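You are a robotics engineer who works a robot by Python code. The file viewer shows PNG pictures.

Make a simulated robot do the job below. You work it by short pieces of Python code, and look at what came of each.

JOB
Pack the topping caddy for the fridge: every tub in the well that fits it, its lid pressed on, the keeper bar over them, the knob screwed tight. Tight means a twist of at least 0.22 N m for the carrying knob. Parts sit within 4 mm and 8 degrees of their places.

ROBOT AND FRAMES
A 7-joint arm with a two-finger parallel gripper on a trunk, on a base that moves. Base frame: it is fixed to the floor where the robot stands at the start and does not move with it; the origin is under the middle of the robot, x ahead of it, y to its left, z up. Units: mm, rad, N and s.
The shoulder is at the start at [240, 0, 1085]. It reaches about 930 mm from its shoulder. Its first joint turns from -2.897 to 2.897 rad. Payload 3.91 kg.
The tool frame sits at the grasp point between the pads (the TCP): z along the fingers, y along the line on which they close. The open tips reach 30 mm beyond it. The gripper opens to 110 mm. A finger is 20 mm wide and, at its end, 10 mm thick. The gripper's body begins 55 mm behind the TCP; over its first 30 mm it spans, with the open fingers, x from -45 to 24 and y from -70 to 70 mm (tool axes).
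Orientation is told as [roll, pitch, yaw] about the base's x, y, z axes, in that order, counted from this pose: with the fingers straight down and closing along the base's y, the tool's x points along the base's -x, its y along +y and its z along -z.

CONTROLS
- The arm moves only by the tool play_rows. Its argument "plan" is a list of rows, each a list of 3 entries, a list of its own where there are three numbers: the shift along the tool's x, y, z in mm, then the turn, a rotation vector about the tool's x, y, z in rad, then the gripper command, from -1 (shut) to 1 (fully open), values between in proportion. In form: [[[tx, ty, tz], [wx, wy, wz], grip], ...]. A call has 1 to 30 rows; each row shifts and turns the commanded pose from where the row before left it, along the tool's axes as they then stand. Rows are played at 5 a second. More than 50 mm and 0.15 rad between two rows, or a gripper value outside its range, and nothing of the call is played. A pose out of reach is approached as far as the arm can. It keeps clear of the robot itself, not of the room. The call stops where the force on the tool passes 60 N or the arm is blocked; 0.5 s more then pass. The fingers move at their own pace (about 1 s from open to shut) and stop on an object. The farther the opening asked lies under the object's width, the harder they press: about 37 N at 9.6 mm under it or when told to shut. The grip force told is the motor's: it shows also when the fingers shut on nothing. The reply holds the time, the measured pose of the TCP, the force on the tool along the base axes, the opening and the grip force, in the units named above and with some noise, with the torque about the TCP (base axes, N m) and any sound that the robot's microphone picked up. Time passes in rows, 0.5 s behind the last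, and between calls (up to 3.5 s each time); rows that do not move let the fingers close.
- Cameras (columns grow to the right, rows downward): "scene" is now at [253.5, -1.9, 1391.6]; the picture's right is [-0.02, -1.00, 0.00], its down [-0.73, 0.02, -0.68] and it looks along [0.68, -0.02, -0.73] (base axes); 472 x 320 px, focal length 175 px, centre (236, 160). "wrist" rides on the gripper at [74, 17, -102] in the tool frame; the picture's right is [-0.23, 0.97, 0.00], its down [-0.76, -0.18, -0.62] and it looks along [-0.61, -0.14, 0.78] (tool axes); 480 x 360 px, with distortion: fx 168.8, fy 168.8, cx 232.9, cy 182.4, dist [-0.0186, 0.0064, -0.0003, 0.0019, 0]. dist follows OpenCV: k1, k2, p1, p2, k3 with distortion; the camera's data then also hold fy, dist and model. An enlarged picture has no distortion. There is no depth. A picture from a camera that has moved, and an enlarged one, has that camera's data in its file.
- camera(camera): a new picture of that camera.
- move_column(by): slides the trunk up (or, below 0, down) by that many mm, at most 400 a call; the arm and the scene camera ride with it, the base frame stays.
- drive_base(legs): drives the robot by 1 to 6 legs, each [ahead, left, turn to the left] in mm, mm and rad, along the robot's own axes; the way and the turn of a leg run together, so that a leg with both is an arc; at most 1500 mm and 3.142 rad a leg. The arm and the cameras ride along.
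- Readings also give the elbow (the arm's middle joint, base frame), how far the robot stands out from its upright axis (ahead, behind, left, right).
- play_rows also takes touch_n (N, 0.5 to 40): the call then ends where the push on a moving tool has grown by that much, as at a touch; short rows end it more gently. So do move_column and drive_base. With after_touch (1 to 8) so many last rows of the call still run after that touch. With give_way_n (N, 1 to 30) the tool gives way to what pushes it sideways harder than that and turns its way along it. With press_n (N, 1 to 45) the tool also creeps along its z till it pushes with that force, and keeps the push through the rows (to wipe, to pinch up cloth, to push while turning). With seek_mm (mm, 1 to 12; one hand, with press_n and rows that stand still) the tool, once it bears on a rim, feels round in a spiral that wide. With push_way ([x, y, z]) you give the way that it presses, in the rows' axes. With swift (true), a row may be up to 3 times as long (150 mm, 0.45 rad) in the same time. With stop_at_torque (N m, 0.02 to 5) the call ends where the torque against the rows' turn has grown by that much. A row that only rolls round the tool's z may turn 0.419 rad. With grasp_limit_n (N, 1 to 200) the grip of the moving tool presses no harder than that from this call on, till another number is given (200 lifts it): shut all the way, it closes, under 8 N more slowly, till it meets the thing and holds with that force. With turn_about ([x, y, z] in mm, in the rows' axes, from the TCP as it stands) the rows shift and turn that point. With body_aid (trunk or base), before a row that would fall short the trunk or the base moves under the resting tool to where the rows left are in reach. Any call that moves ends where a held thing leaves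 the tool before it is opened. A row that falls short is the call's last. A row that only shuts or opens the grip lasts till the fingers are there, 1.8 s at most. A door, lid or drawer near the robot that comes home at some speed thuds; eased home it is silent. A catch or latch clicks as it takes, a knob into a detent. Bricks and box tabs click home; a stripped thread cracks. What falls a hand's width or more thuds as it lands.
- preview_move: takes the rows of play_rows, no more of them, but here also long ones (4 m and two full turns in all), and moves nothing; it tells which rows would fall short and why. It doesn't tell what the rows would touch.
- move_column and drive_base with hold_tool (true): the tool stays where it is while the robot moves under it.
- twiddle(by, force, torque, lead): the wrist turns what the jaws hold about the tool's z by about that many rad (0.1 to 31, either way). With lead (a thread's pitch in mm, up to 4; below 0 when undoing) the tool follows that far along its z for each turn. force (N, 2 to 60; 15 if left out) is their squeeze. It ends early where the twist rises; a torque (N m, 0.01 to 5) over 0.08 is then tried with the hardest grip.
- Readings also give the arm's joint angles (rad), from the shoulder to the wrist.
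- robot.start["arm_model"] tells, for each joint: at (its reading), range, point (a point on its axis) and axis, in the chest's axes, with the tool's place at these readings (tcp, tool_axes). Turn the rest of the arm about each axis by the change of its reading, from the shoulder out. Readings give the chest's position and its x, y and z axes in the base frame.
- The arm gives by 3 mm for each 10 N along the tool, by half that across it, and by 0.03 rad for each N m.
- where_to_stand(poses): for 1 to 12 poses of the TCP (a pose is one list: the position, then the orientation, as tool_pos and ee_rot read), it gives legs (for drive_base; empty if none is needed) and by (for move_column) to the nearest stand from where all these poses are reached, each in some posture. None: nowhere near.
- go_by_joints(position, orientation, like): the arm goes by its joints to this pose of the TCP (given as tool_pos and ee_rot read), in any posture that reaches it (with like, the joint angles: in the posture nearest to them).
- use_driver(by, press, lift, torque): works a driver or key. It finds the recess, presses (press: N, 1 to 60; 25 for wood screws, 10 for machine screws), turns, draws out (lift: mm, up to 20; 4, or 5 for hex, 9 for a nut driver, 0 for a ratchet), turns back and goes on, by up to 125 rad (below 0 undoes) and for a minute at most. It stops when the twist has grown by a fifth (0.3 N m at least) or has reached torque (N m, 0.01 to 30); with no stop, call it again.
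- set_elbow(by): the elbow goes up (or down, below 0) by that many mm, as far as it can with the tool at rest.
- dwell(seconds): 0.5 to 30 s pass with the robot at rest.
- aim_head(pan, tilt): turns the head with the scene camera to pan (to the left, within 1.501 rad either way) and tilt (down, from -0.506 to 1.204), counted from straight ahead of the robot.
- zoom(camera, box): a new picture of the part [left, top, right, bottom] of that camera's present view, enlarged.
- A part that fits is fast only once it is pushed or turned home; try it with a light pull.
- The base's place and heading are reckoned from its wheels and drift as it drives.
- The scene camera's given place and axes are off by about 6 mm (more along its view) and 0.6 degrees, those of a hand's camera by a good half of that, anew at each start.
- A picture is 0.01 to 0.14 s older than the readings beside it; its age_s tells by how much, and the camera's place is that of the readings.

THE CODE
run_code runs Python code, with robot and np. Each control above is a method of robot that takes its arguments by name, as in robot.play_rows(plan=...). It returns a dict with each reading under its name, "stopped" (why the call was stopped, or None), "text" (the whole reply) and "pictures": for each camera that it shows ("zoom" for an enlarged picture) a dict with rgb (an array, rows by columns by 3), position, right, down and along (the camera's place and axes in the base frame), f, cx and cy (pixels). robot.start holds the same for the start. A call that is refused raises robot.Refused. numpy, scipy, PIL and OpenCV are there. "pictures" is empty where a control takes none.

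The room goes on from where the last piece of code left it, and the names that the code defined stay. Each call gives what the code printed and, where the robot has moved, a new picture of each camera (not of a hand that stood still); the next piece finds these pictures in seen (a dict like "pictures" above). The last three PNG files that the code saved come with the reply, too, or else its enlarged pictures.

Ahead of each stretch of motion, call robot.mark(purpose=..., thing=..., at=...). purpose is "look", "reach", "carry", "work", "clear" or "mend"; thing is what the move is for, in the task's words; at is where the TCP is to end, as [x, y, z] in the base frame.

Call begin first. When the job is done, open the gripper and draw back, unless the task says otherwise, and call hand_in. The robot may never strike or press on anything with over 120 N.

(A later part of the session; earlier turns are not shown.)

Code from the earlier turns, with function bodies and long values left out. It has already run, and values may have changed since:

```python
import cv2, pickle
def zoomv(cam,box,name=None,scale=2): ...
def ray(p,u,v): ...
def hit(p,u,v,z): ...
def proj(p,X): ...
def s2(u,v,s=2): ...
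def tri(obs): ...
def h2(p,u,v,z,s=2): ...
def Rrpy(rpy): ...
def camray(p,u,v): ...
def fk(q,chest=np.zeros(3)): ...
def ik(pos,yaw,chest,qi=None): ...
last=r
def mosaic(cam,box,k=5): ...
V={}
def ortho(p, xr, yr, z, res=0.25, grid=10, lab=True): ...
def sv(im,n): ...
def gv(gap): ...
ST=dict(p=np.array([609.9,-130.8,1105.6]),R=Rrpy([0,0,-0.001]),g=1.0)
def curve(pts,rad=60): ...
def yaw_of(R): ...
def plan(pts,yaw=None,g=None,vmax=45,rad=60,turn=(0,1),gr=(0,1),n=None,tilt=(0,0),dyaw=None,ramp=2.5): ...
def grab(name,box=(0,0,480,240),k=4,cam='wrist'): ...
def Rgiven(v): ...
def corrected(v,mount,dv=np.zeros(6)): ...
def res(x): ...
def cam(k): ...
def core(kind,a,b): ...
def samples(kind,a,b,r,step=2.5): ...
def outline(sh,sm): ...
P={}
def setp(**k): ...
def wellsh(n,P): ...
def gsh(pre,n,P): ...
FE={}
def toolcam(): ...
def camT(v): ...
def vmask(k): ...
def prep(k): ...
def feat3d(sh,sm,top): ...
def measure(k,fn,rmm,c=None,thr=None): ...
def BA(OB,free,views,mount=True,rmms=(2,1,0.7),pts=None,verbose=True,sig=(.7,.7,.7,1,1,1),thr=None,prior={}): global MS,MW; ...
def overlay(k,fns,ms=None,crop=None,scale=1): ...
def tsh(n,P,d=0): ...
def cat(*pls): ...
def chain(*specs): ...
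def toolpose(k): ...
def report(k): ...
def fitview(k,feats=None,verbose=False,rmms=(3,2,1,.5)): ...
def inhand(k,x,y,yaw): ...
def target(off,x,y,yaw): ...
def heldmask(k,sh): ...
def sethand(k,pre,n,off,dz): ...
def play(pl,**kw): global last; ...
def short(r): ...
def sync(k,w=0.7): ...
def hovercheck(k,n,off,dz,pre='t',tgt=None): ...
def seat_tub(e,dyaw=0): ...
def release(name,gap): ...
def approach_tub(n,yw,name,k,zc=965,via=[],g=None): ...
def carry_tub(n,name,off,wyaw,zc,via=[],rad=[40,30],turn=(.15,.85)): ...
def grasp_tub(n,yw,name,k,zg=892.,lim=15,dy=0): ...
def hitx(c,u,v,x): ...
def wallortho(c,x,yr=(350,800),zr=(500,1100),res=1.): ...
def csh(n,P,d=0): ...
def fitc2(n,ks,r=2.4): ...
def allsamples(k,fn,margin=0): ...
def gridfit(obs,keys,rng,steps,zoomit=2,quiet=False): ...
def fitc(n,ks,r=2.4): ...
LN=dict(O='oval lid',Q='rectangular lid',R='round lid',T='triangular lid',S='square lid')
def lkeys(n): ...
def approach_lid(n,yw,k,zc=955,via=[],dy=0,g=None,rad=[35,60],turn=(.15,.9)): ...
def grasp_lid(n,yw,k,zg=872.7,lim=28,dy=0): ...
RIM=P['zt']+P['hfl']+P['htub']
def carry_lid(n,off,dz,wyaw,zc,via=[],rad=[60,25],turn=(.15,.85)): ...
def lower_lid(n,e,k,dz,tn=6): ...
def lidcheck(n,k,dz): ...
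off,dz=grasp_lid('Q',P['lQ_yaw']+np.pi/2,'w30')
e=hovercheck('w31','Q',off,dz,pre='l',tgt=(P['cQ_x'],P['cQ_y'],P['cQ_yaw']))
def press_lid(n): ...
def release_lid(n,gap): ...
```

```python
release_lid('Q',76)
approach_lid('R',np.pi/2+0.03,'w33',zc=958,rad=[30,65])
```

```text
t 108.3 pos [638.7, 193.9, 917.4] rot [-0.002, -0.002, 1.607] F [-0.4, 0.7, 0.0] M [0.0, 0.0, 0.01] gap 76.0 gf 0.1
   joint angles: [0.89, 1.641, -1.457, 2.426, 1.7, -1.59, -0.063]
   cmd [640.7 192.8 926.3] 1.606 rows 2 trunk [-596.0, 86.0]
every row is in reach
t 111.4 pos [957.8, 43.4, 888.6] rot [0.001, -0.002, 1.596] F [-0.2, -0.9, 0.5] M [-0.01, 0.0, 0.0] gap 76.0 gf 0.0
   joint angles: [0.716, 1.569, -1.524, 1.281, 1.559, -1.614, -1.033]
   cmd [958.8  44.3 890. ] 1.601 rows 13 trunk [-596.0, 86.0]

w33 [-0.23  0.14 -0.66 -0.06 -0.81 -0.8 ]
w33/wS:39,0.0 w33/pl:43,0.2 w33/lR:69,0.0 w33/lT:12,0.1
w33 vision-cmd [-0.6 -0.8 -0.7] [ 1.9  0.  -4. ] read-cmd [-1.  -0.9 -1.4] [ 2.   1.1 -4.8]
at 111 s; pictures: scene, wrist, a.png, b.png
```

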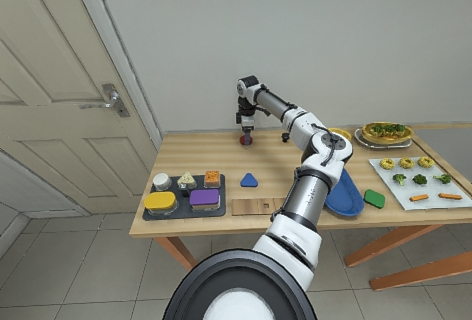

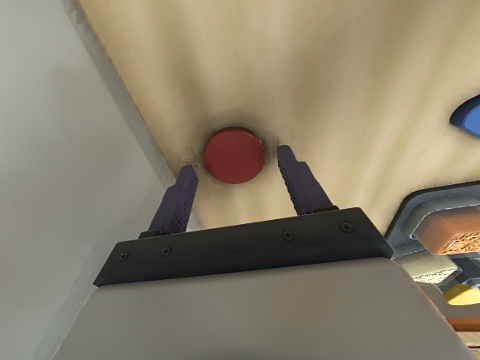

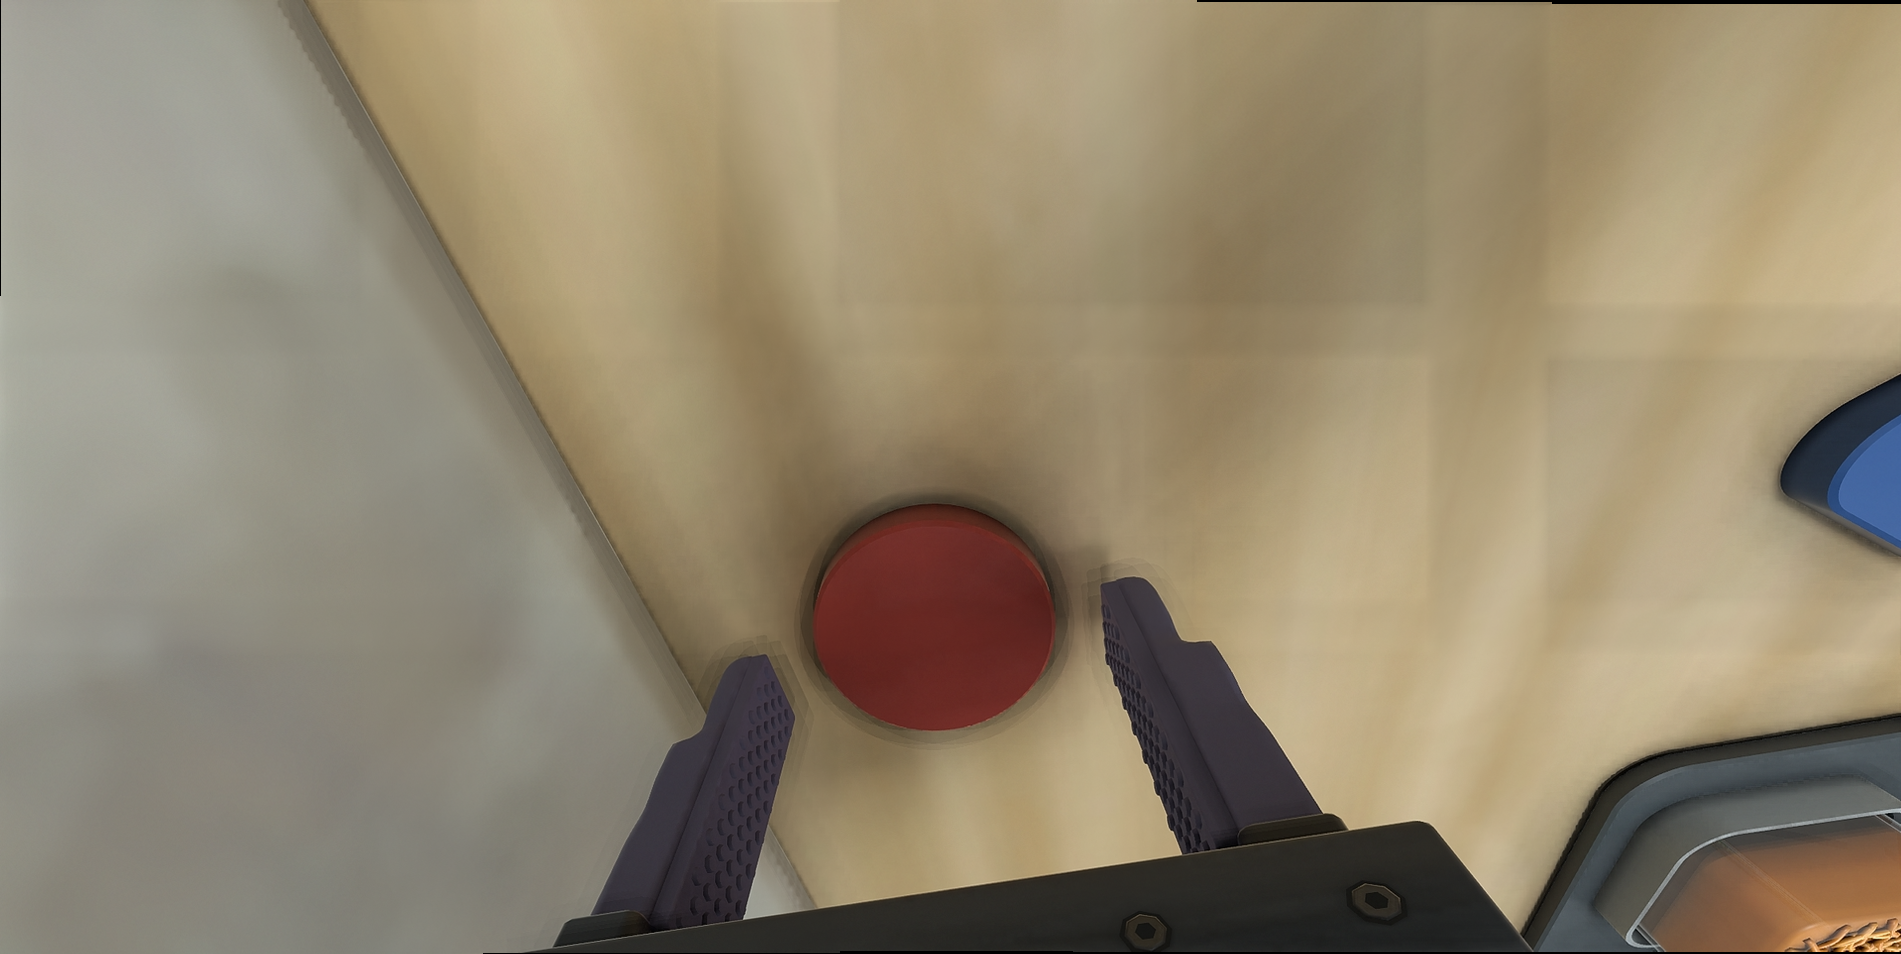

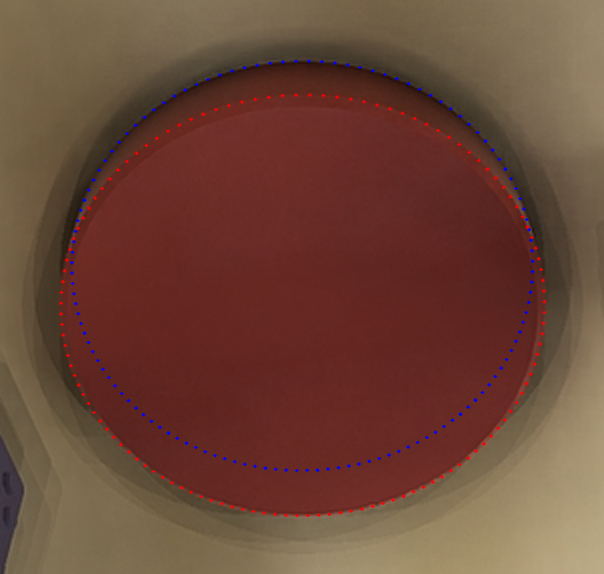

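```python
yw=np.pi/2+0.03
off,dz=grasp_lid('R',yw,'w34')
assert 56<last['finger_gap']<62
carry_lid('R',off,dz,yw+off[1],958)
e=hovercheck('w35','R',off,dz,pre='l',tgt=(P['cR_x'],P['cR_y'],0))
```

```text
t 112.5 pos [957.2, 45.6, 873.9] rot [-0.001, -0.002, 1.596] F [0.3, 0.1, 0.1] M [-0.01, -0.02, 0.01] gap 76.0 gf 0.1
   joint angles: [0.716, 1.552, -1.55, 1.285, 1.548, -1.585, -1.03]
   cmd [958.8  44.3 872.7] 1.601 rows 3 trunk [-596.0, 86.0]
t 114.3 pos [957.2, 45.5, 873.8] rot [-0.001, -0.002, 1.596] F [-0.9, 0.2, -0.4] M [0.0, -0.02, -0.02] gap 58.7 gf 25.2
   mean force: [-0.12, 0.02, -0.11]
   joint angles: [0.716, 1.552, -1.55, 1.285, 1.548, -1.585, -1.03]
   cmd [958.8  44.3 872.7] 1.601 rows 1 trunk [-596.0, 86.0]
w34 vision-cmd [-0.5  0.5  1.7] [ 1.  -0.1 -2.9] read-cmd [-1.6  1.2  1.1] [ 2.  -0.9 -4.8]
{'lR_x': 958.245, 'lR_y': 44.411}
lR_x 958.3(0.1), lR_y 44.3(0.2), lz 0.2(0.3)
w34/lh:52,0.0
lid bottom below TCP 35.76
in hand: offset [-0.54  0.02] yaw -1.5979
every row is in reach
t 117.5 pos [717.6, 358.7, 938.2] rot [0.001, -0.004, 1.596] F [-0.5, 0.2, 0.4] M [-0.03, 0.02, 0.01] gap 58.7 gf 25.0
   joint angles: [0.356, 1.651, -1.477, 1.936, 1.681, -1.627, -0.01]
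   cmd [718.1 356.6 935.8] 1.601 rows 14 trunk [-596.0, 86.0]

w35 [ 0.43  0.81 -0.4   0.22 -1.07  1.41]
w35/wR:38,0.2 w35/wT:58,0.2 w35/wO:53,0.2 w35/pl:60,0.3
w35 vision-cmd [0.1 1.7 1.2] [ 3.9 -1.1 -3.5] read-cmd [-0.5  2.1  2.4] [ 4.   1.1 -4.8]
error to place [ 5.3e-02  1.7e+00 -1.0e-03] bottom z 901.2
at 118 s; pictures: scene, wrist, b.png, c.png, a.png
```

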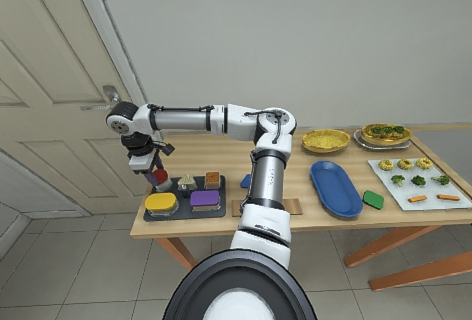

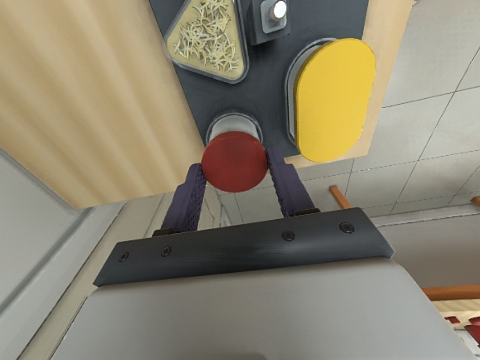

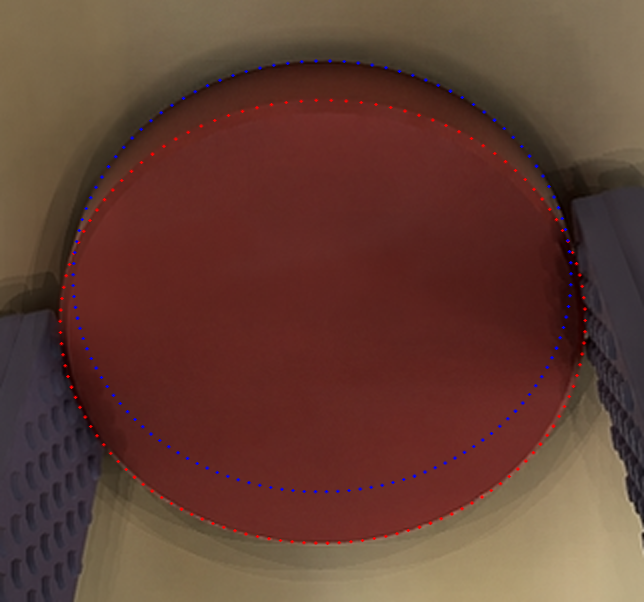

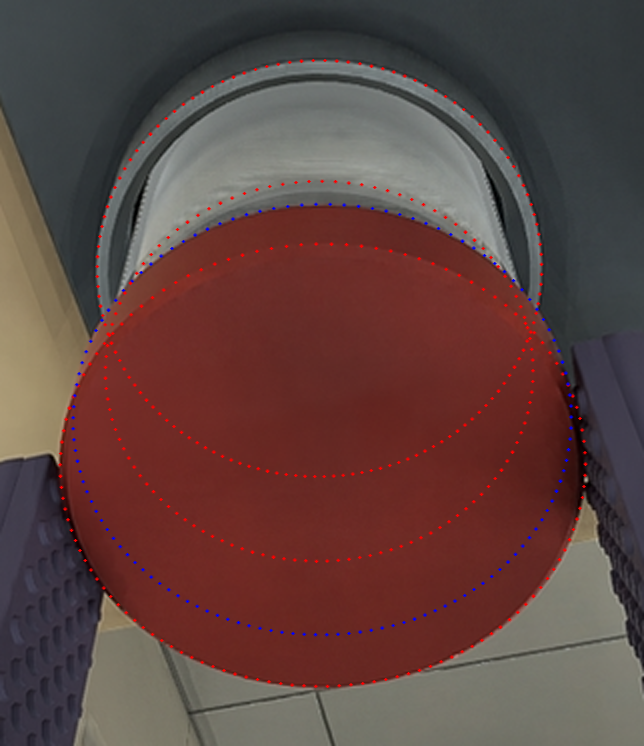

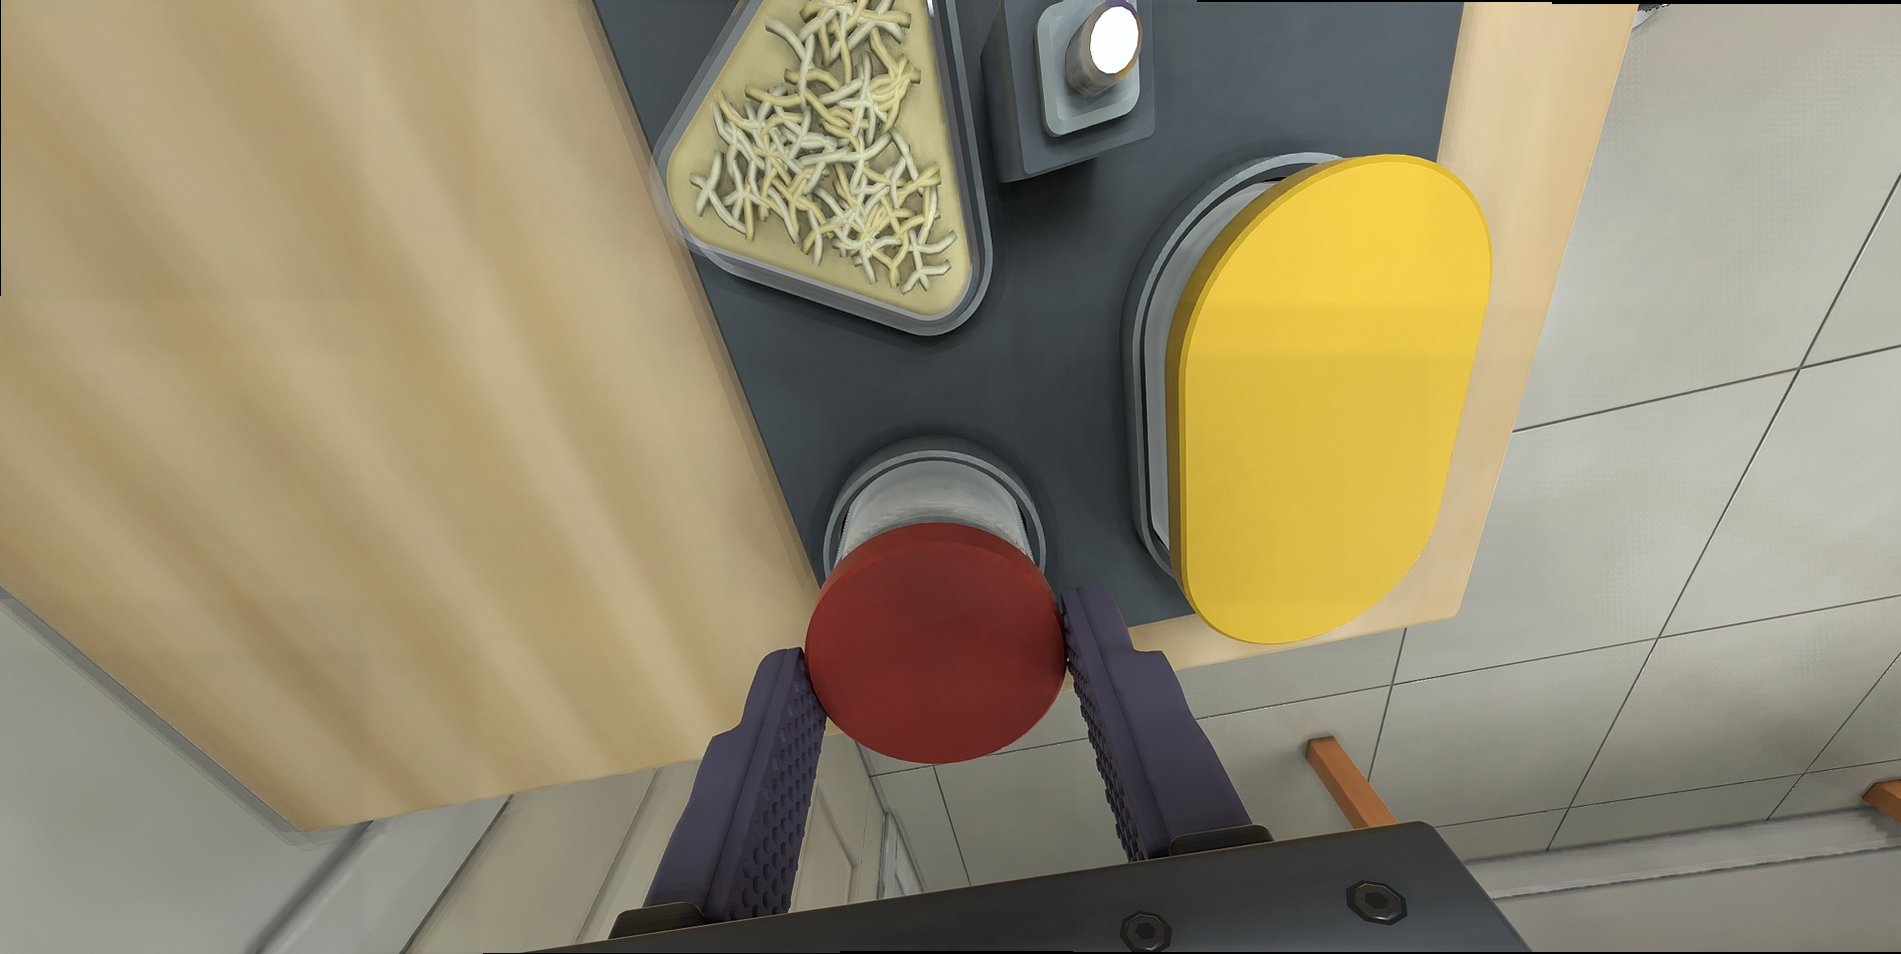

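```python
def put_lid(n,e,k,dz):
    lower_lid(n,e,k,dz);sn='snap' in last['text']
    if RIM-P['h_z']>6.8:
        sn=press_lid(n) or sn
    print('snap',sn);return sn
ok=put_lid('R',e*0.9,'w36',dz)
if ok:
    release_lid('R',76)
    approach_lid('T',P['lT_yaw']+np.pi/6,'w37',zc=968,dy=P['lT_a']/4,rad=[32,55])
```

```text
t 119.2 pos [716.5, 354.8, 919.3] rot [-0.001, -0.002, 1.596] F [0.0, -0.3, 0.6] M [0.0, 0.02, -0.05] gap 58.7 gf 25.6
   joint angles: [0.365, 1.625, -1.501, 1.948, 1.648, -1.613, -0.01]
   stopped in row 5: the force on the tool changed by as much as was asked; the commanded pose now lies on the row's line, as far along as the tool got
   cmd [718.1 355.1 919.3] 1.601 rows 5 trunk [-600.0, 82.0]
w36 vision-cmd [-0.1  0.3  1.6] [ 3.3 -1.7 -3.9] read-cmd [-1.6 -0.3  0. ] [ 2.  -0.9 -4.8]
slip in hand [ 0.02 -0.15  0.86] lid-tub -0.1 -1.33 yaw -0.039 bottom below rim 5.12 (by hand 5.97)
snap False
at 119 s; pictures: scene, wrist, c.png
```

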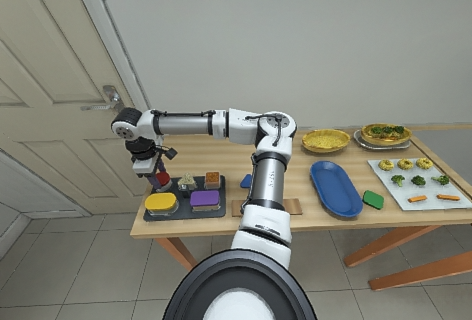

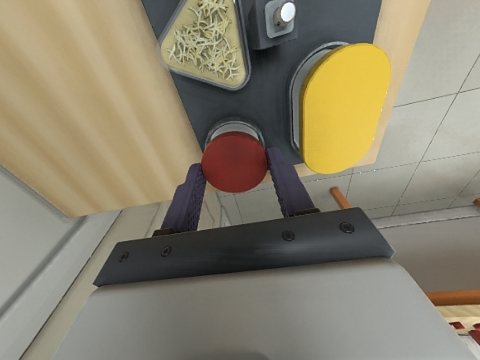

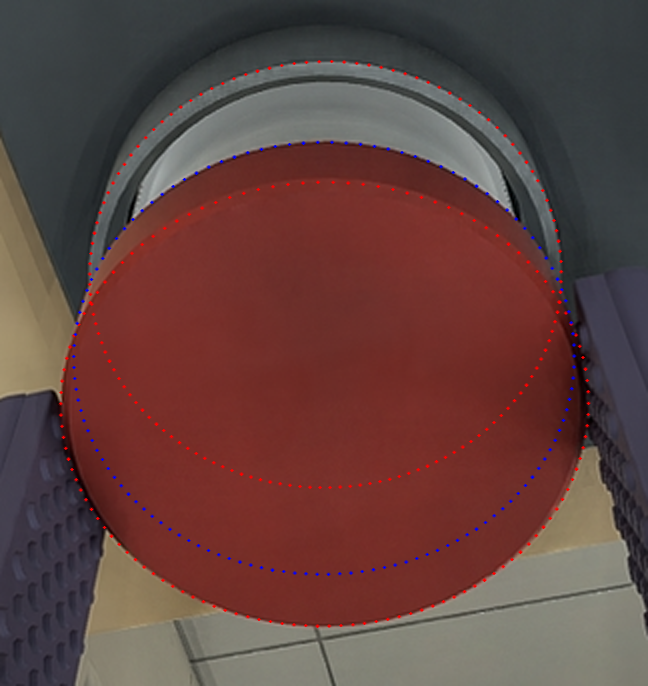

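```python
def cropn(k,box,s=3):
    v=V[k];w=V['w2'];dx,dy=v['cx']-w['cx'],v['cy']-w['cy']
    M=np.array([[s,0,-(box[0]+dx)*s],[0,s,-(box[1]+dy)*s]],float)
    return cv2.warpAffine(v['rgb'],M,((box[2]-box[0])*s,(box[3]-box[1])*s),flags=cv2.INTER_CUBIC)
a,b=cropn('w35',(790,460,1090,790)),cropn('w36',(790,460,1090,790))
im=np.hstack([a,b])
for yy in range(0,im.shape[0],100): im[yy,::6]=[255,255,0]
sv(im,'a.png')
sv(cv2.resize(mosaic('scene',[125,155,204,208],6)['rgb'],None,fx=2.5,fy=2.5,interpolation=cv2.INTER_CUBIC),'b.png')
```

```text
at 119 s; pictures: a.png, b.png
```

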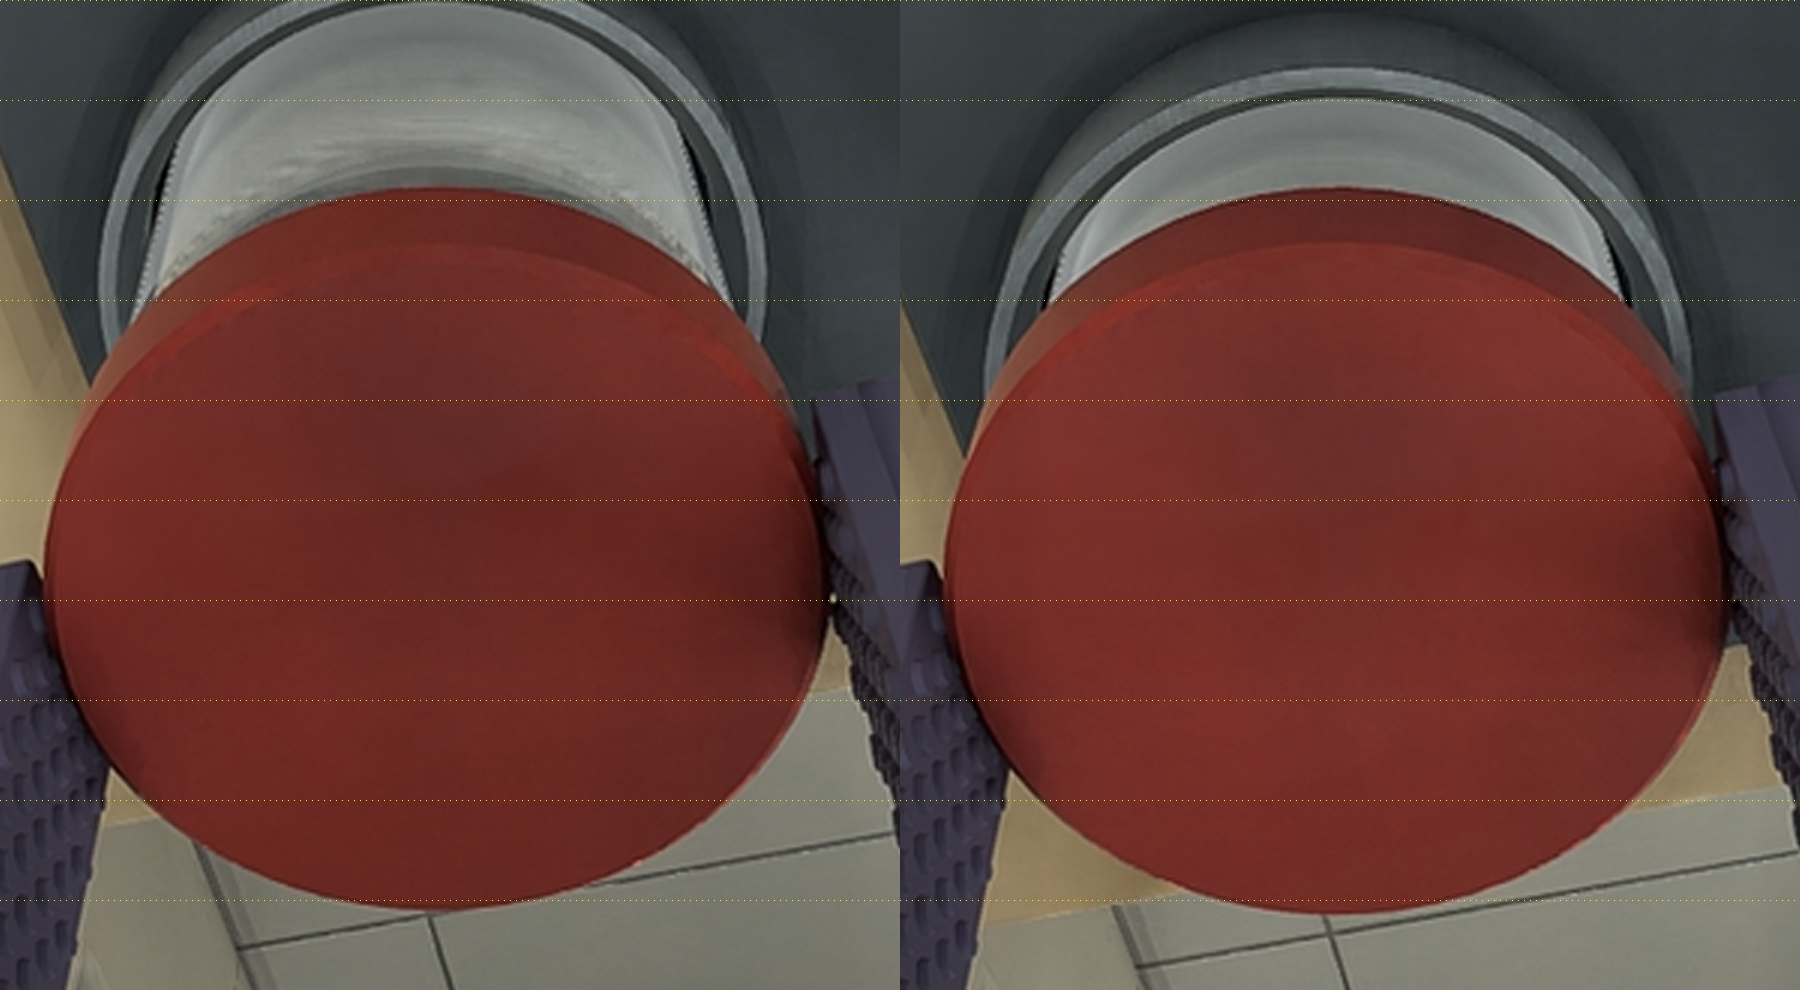

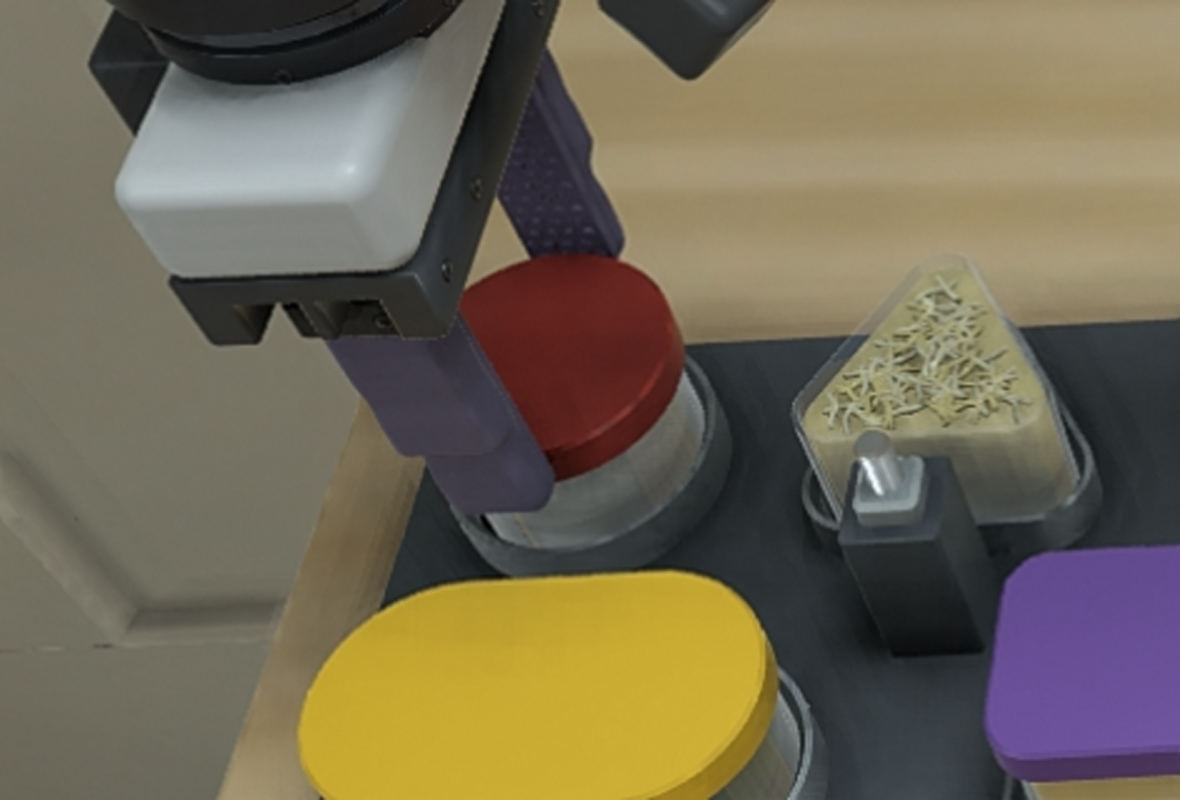

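```python
ok=press_lid('R')
lidcheck('R','w36b',dz)
if ok:
    release_lid('R',76)
    approach_lid('T',P['lT_yaw']+np.pi/6,'w37',zc=968,dy=P['lT_a']/4,rad=[32,55])
```

```text
t 120.6 pos [716.2, 356.4, 914.9] rot [-0.005, -0.007, 1.598] F [-0.3, 1.0, 18.2] M [0.02, -0.01, 0.04] gap 58.8 gf 25.8
   mean force: [0.11, 1.67, 14.47]
   joint angles: [0.368, 1.611, -1.511, 1.953, 1.627, -1.604, -0.012]
   heard: snap
   cmd [718.1 355.1 919.3] 1.601 rows 5 trunk [-600.0, 82.0]
w36b vision-cmd [-0.1  0.2 -5.1] [ 7.7 -7.1 -2.1] read-cmd [-1.9  1.3 -4.4] [ 7.1 -4.8 -2.8]
slip in hand [  2.29   7.8  -22.38] lid-tub 2.19 6.44 yaw -0.037 bottom below rim 35.02 (by hand 12.64)
t 121.5 pos [718.1, 354.9, 916.5] rot [-0.005, 0.0, 1.598] F [-0.2, -0.1, 0.0] M [-0.03, -0.03, 0.04] gap 75.7 gf 0.0
   joint angles: [0.367, 1.614, -1.508, 1.953, 1.63, -1.613, -0.01]
   cmd [718.1 355.1 928.3] 1.601 rows 2 trunk [-600.0, 82.0]
every row is in reach
t 124.4 pos [726.2, 50.8, 889.2] rot [0.001, 0.0, 0.476] F [-0.4, 0.2, -0.7] M [0.03, 0.0, 0.01] gap 75.7 gf 0.1
   joint angles: [1.203, 1.524, -1.545, 2.203, 1.55, -1.618, 0.522]
   cmd [727.8  49.8 890. ] 0.481 rows 12 trunk [-600.0, 82.0]

w37 [ 0.69 -0.41  0.04 -0.84 -1.79 -0.3 ]
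w37/wR:7,1.4 w37/wT:37,0.1 w37/wS:36,0.3 w37/wQ:42,0.0 w37/pl:72,0.2 w37/lT:73,0.0 w37/bar:36,0.2
w37 vision-cmd [-0.2  1.4 -0.8] [ 1.3  0.4 -5.2] read-cmd [-1.6  1.  -0.8] [ 0.9  0.5 -4.7]
at 124 s; pictures: scene, wrist, c.png, a.png, b.png
```

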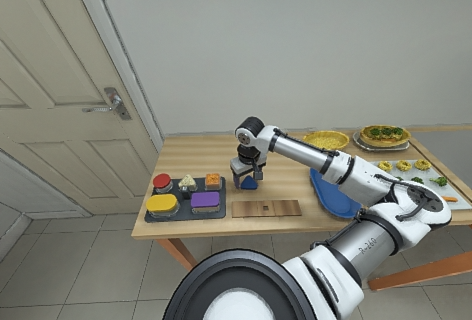

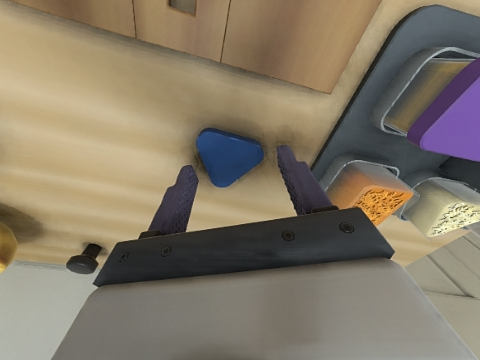

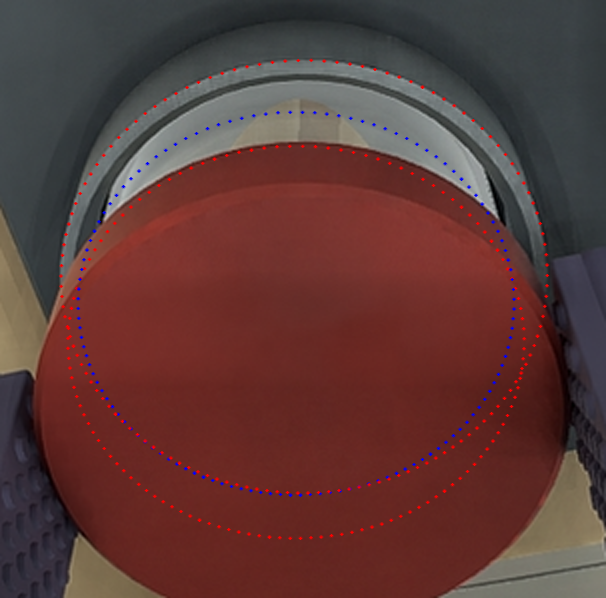

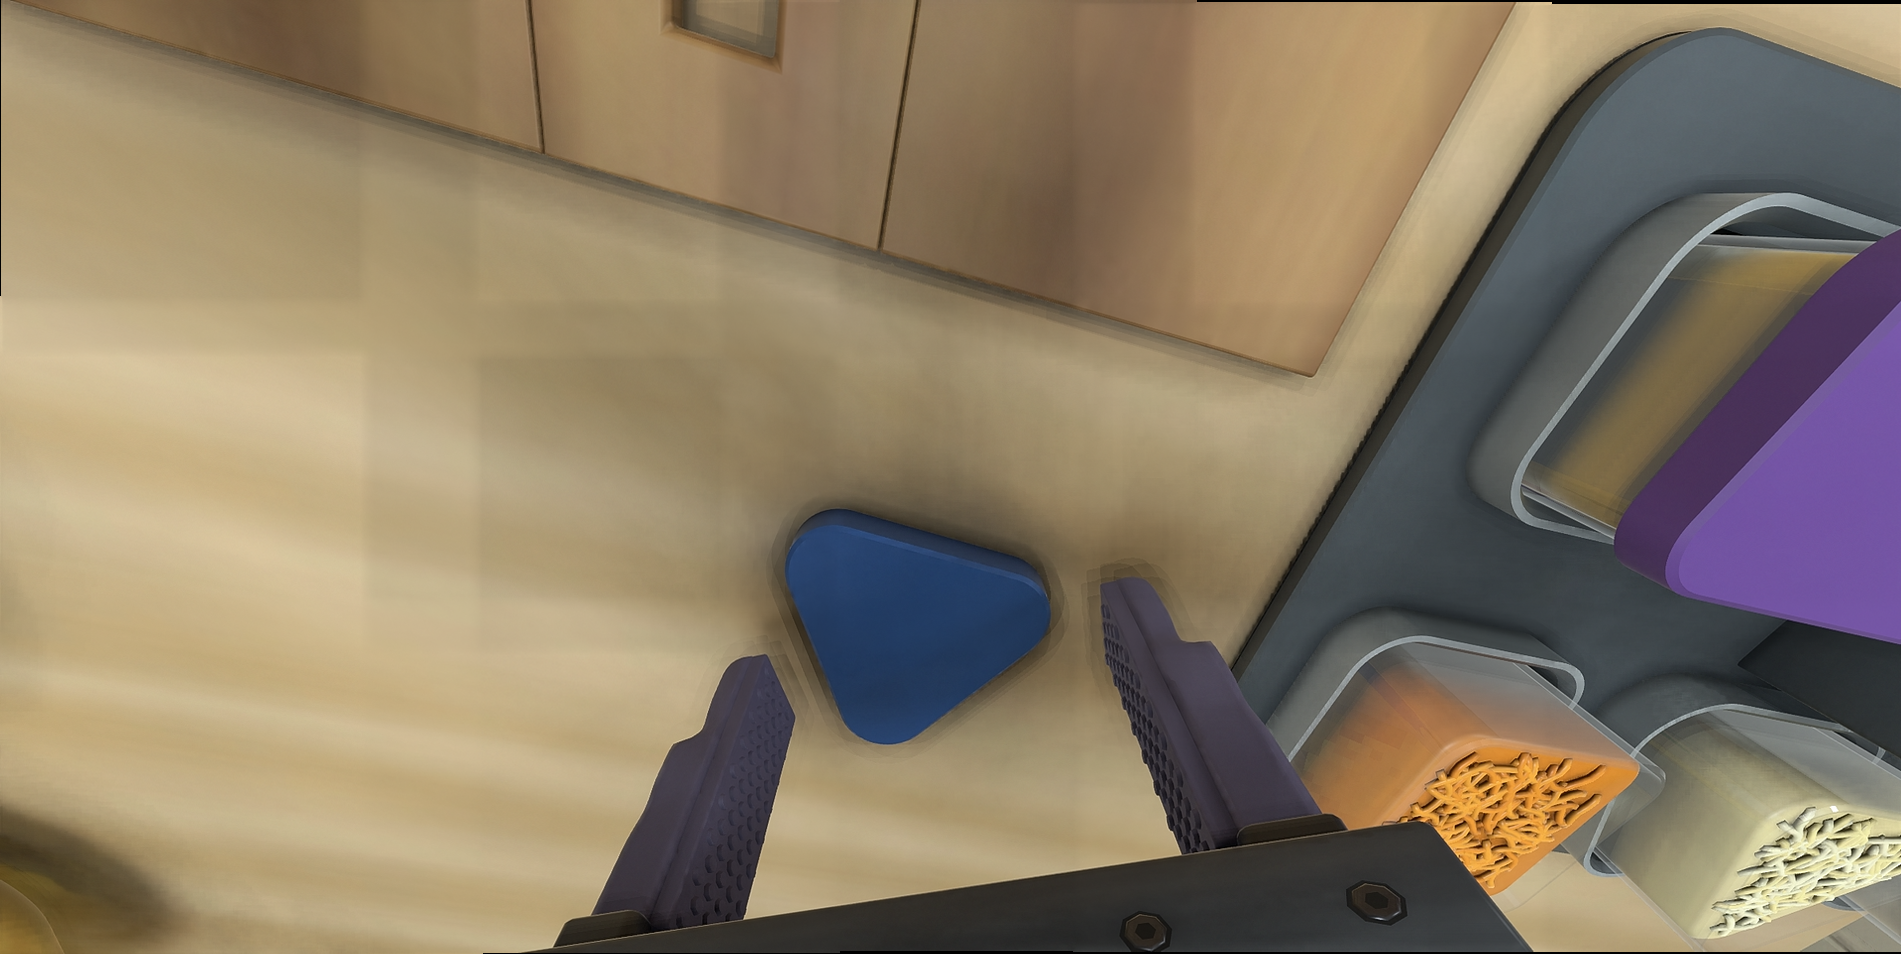

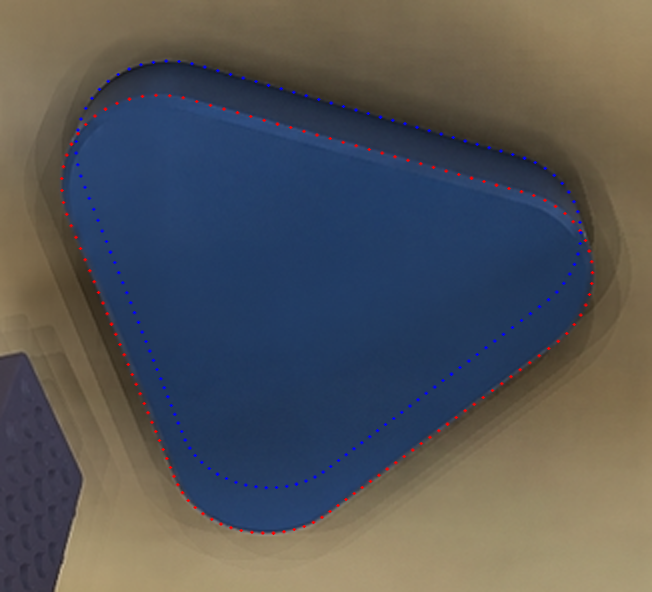

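```python
for n in'RTSOQ':
    setp(**{'m%s_x'%n:P['c%s_x'%n],'m%s_y'%n:P['c%s_y'%n],'m%s_yaw'%n:P['c%s_yaw'%n],'m%s_z'%n:RIM-8})
    FE['m'+n]=(lambda P,n=n:gsh('l',n,P)+(P['m%s_x'%n],P['m%s_y'%n],P['m%s_yaw'%n],P['m%s_z'%n]+P['hlid'],P['m%s_z'%n]),'col')
gridfit([('w36b','mR')],['mR_x','mR_y','mR_z'],[2,2,3],[.4,.4,.5]);print('round lid below rim',RIM-P['mR_z'])
gridfit([('w35','mO'),('w36','mO')],['mO_x','mO_y','mO_z'],[2,2,3],[.4,.4,.5]);print('oval lid below rim',RIM-P['mO_z'])
fitc('T',['w22','w23','w26','w35'])
off,dz=grasp_lid('T',P['lT_yaw']+np.pi/6,'w38',dy=P['lT_a']/4,lim=38,zg=872.3)
assert 55<last['finger_gap']<62
carry_lid('T',off,dz,P['cT_yaw'],962,rad=[55,22])
e=hovercheck('w39','T',off,dz,pre='l',tgt=(P['cT_x'],P['cT_y'],P['cT_yaw']))
```

```text
{'mR_x': 718.103, 'mR_y': 355.286, 'mR_z': 883.061}
round lid below rim 8.0
{'mO_x': 631.839, 'mO_y': 332.956, 'mO_z': 883.395}
oval lid below rim 7.666666666666629
T ['w22', 'w23', 'w26', 'w35']    rel. well -0.1 -0.7 0.0
t 125.7 pos [726.6, 49.3, 872.6] rot [0.001, 0.0, 0.476] F [-0.4, 0.0, 1.7] M [0.03, 0.02, -0.01] gap 75.7 gf 0.1
   joint angles: [1.208, 1.499, -1.583, 2.199, 1.508, -1.6, 0.515]
   cmd [727.8  49.8 872.3] 0.481 rows 3 trunk [-609.0, 74.0]
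t 126.9 pos [726.7, 49.3, 872.3] rot [0.001, 0.0, 0.476] F [0.0, 0.5, -0.2] M [-0.03, 0.01, 0.0] gap 58.2 gf 36.8
   mean force: [0.06, 0.01, -0.12]
   joint angles: [1.208, 1.499, -1.583, 2.199, 1.506, -1.6, 0.515]
   cmd [727.8  49.8 872.3] 0.481 rows 1 trunk [-609.0, 74.0]
w38 vision-cmd [ 0.5 -0.3 -1.2] [ 2.3  1.6 -4. ] read-cmd [-1.1 -0.5  0. ] [ 0.9  0.5 -4.7]
{'lT_x': 730.57, 'lT_y': 44.442, 'lT_yaw': -0.043}
lT_x 730.8(0.2), lT_y 44.5(0.1), lT_yaw -0.044(0.006), lz -0.4(0.3)
w38/lh:53,0.0
lid bottom below TCP 33.03
in hand: offset [-0.1  -5.63] yaw -0.5203
every row is in reach
t 129.3 pos [713.4, 270.8, 932.9] rot [0.001, -0.003, 0.556] F [0.4, -0.1, -0.5] M [-0.01, 0.0, 0.0] gap 58.2 gf 36.4
   joint angles: [0.611, 1.648, -1.464, 2.107, 1.691, -1.62, 0.949]
   cmd [714.6 271.  933.1] 0.559 rows 10 trunk [-601.0, 82.0]

w39 [ 0.74 -0.94 -0.75  1.33 -1.27  1.66]
w39/wR:26,0.0 w39/wT:24,0.0 w39/wS:62,0.0 w39/wO:37,0.2 w39/wQ:23,0.4 w39/pl:108,0.3
w39 vision-cmd [-0.5 -0.8 -0.9] [ 3.9 -2.  -4.1] read-cmd [-1.2 -0.2 -0.2] [ 2.4 -2.  -2.6]
error to place [-0.484 -0.777 -0.004] bottom z 899.2
at 129 s; pictures: scene, wrist, b.png, c.png, a.png
```

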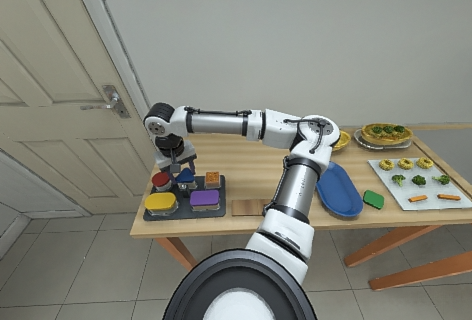

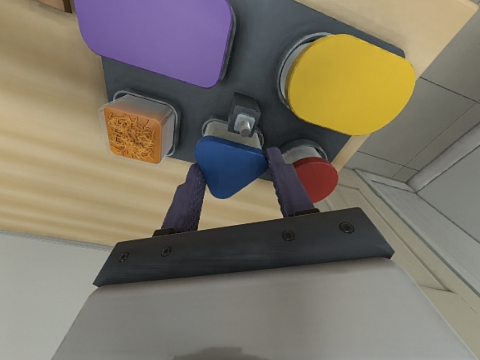

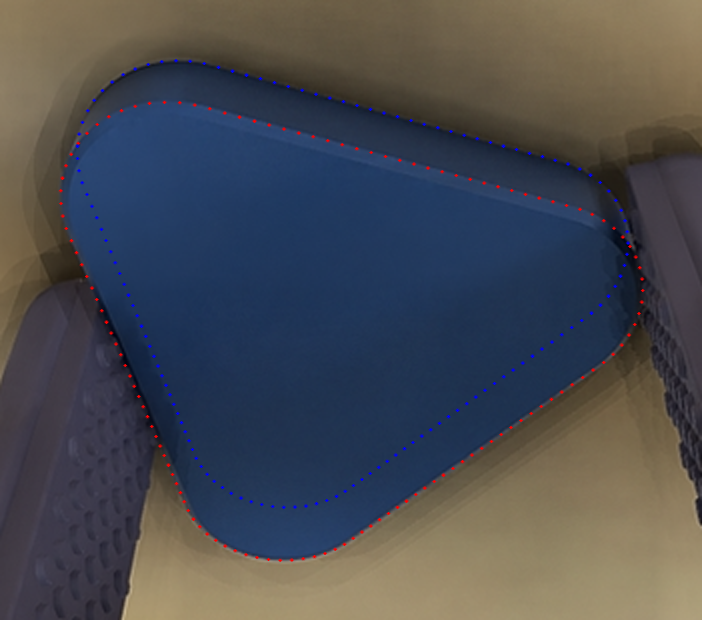

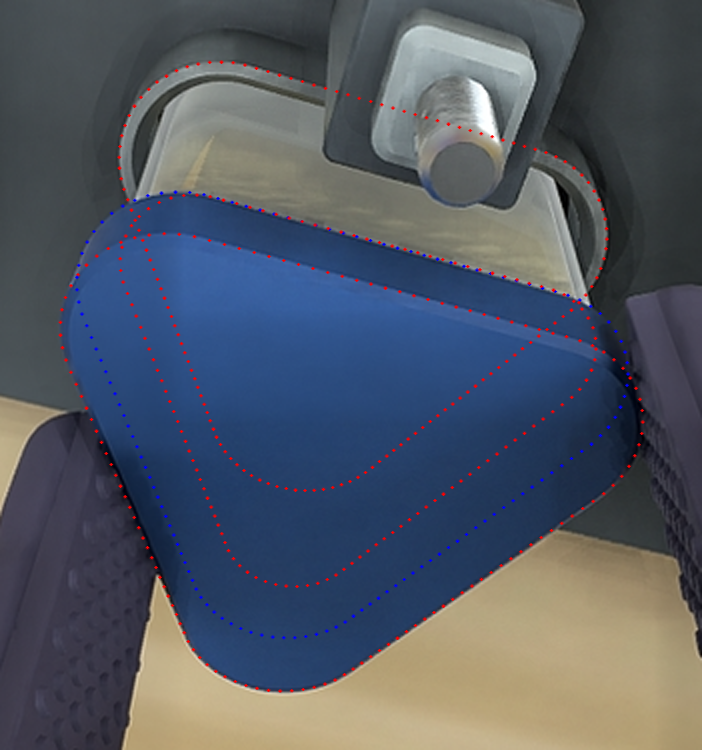

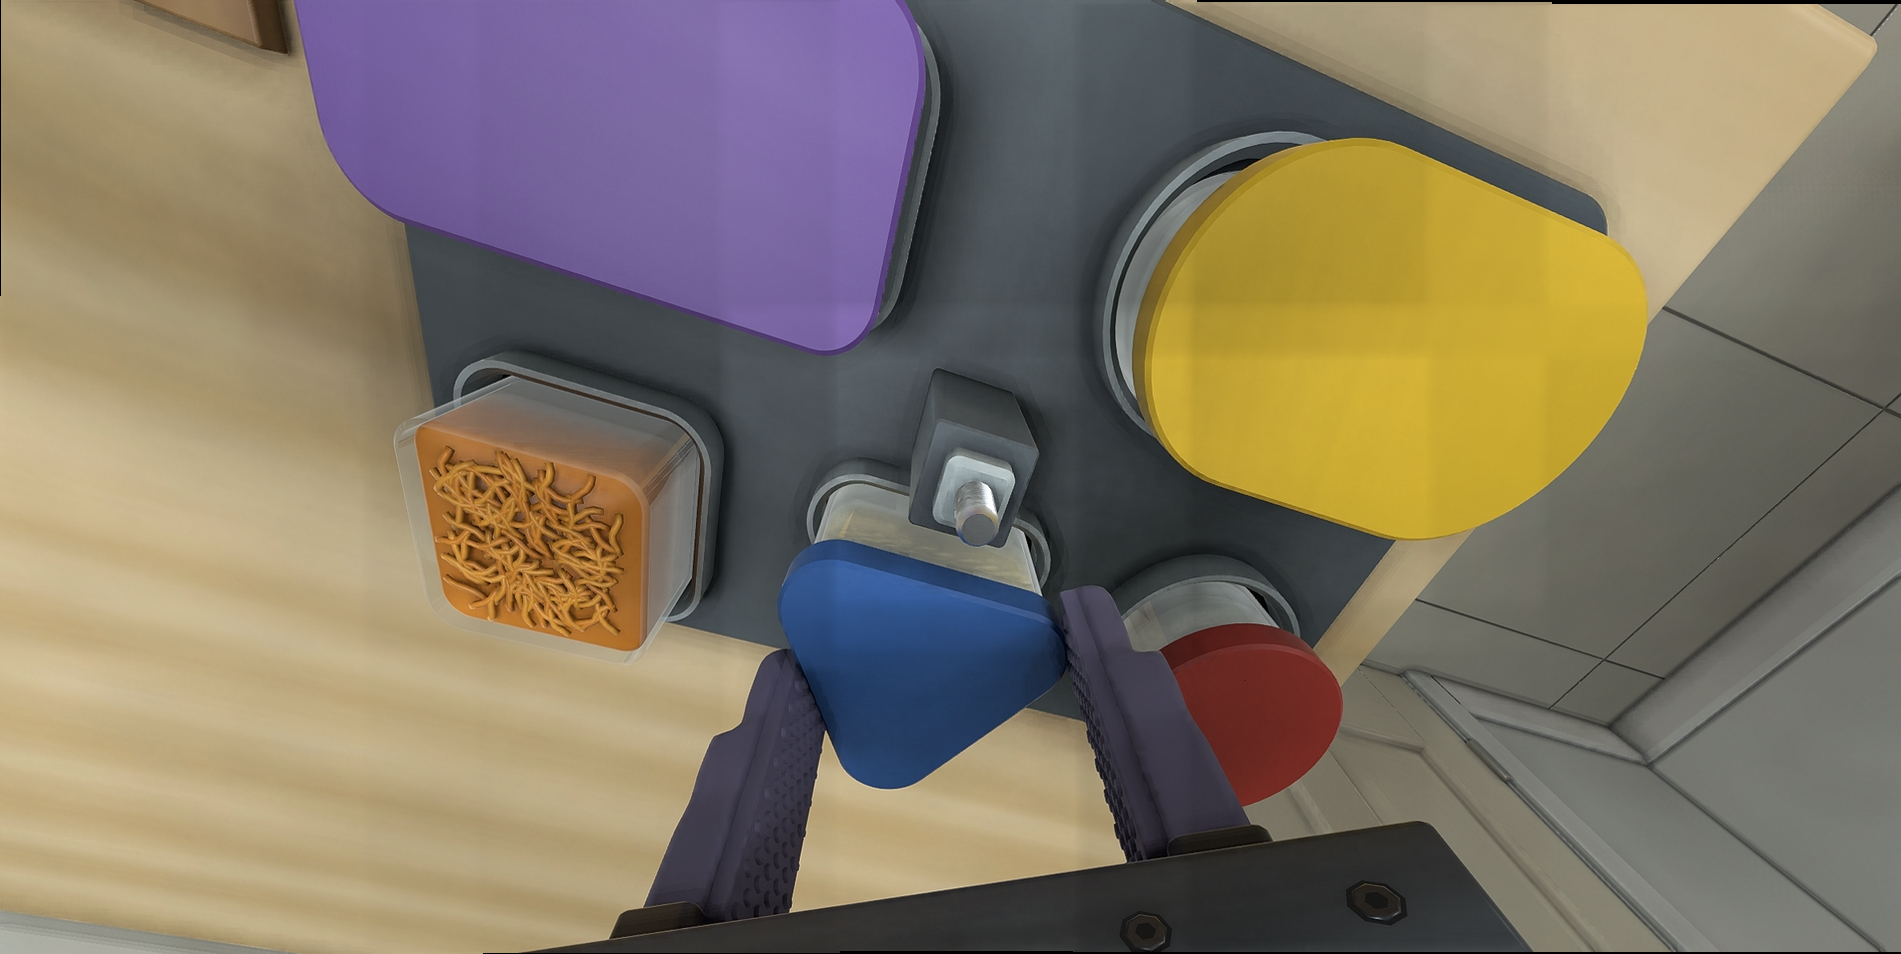

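```python
ok=put_lid('T',e*0.8,'w40',dz)
if ok: release_lid('T',74)
fitc('S',['w19','w31','w39'])
sv(np.hstack([ortho(cam(k),(570,740),(-470,-270),z,0.33,20) for k,z in(('s1',848),('w1',848))]),'a.png')
sv(np.hstack([ortho(cam(k),(570,740),(-470,-270),z,0.33,20) for k,z in(('s1',868),('w1',868))]),'b.png')
print(P['lS_x'],P['lS_y'],P['lS_yaw'])
```

```text
t 131.2 pos [713.8, 270.6, 917.2] rot [0.001, -0.003, 0.556] F [-0.6, 0.2, 1.0] M [0.0, 0.01, -0.01] gap 58.2 gf 36.4
   joint angles: [0.611, 1.628, -1.504, 2.112, 1.653, -1.595, 0.949]
   stopped in row 5: the force on the tool changed by as much as was asked; the commanded pose now lies on the row's line, as far along as the tool got
   cmd [715.  271.7 917.2] 0.562 rows 5 trunk [-601.0, 82.0]
w40 vision-cmd [-0.5 -1.3 -1. ] [ 3.1 -3.2 -6.7] read-cmd [-1.2 -1.1 -0. ] [ 2.4 -2.  -5.9]
slip in hand [0.14 0.03 0.06] lid-tub -0.02 -0.66 yaw -0.002 bottom below rim 7.82 (by hand 7.88)
t 132.4 pos [713.7, 270.6, 916.7] rot [0.001, -0.007, 0.554] F [-0.8, -0.2, 26.6] M [-0.1, 0.06, -0.02] gap 58.2 gf 36.6
   mean force: [0.27, -0.75, 18.8]
   joint angles: [0.609, 1.623, -1.506, 2.112, 1.644, -1.595, 0.949]
   heard: snap
   cmd [715.  271.7 917.2] 0.562 rows 5 trunk [-601.0, 82.0]
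snap True
t 133.6 pos [714.3, 270.0, 915.7] rot [0.003, -0.001, 0.563] F [-0.4, -0.1, 0.2] M [0.0, -0.01, 0.01] gap 74.2 gf 0.0
   joint angles: [0.611, 1.621, -1.503, 2.112, 1.649, -1.599, 0.941]
   cmd [715.  271.7 926.2] 0.562 rows 2 trunk [-601.0, 82.0]
S ['w19', 'w31', 'w39']    rel. well 0.5 -0.5 0.003
647.2458273428808 -374.1320799509607 -0.6330860585539843
at 134 s; pictures: scene, wrist, c.png, a.png, b.png
```

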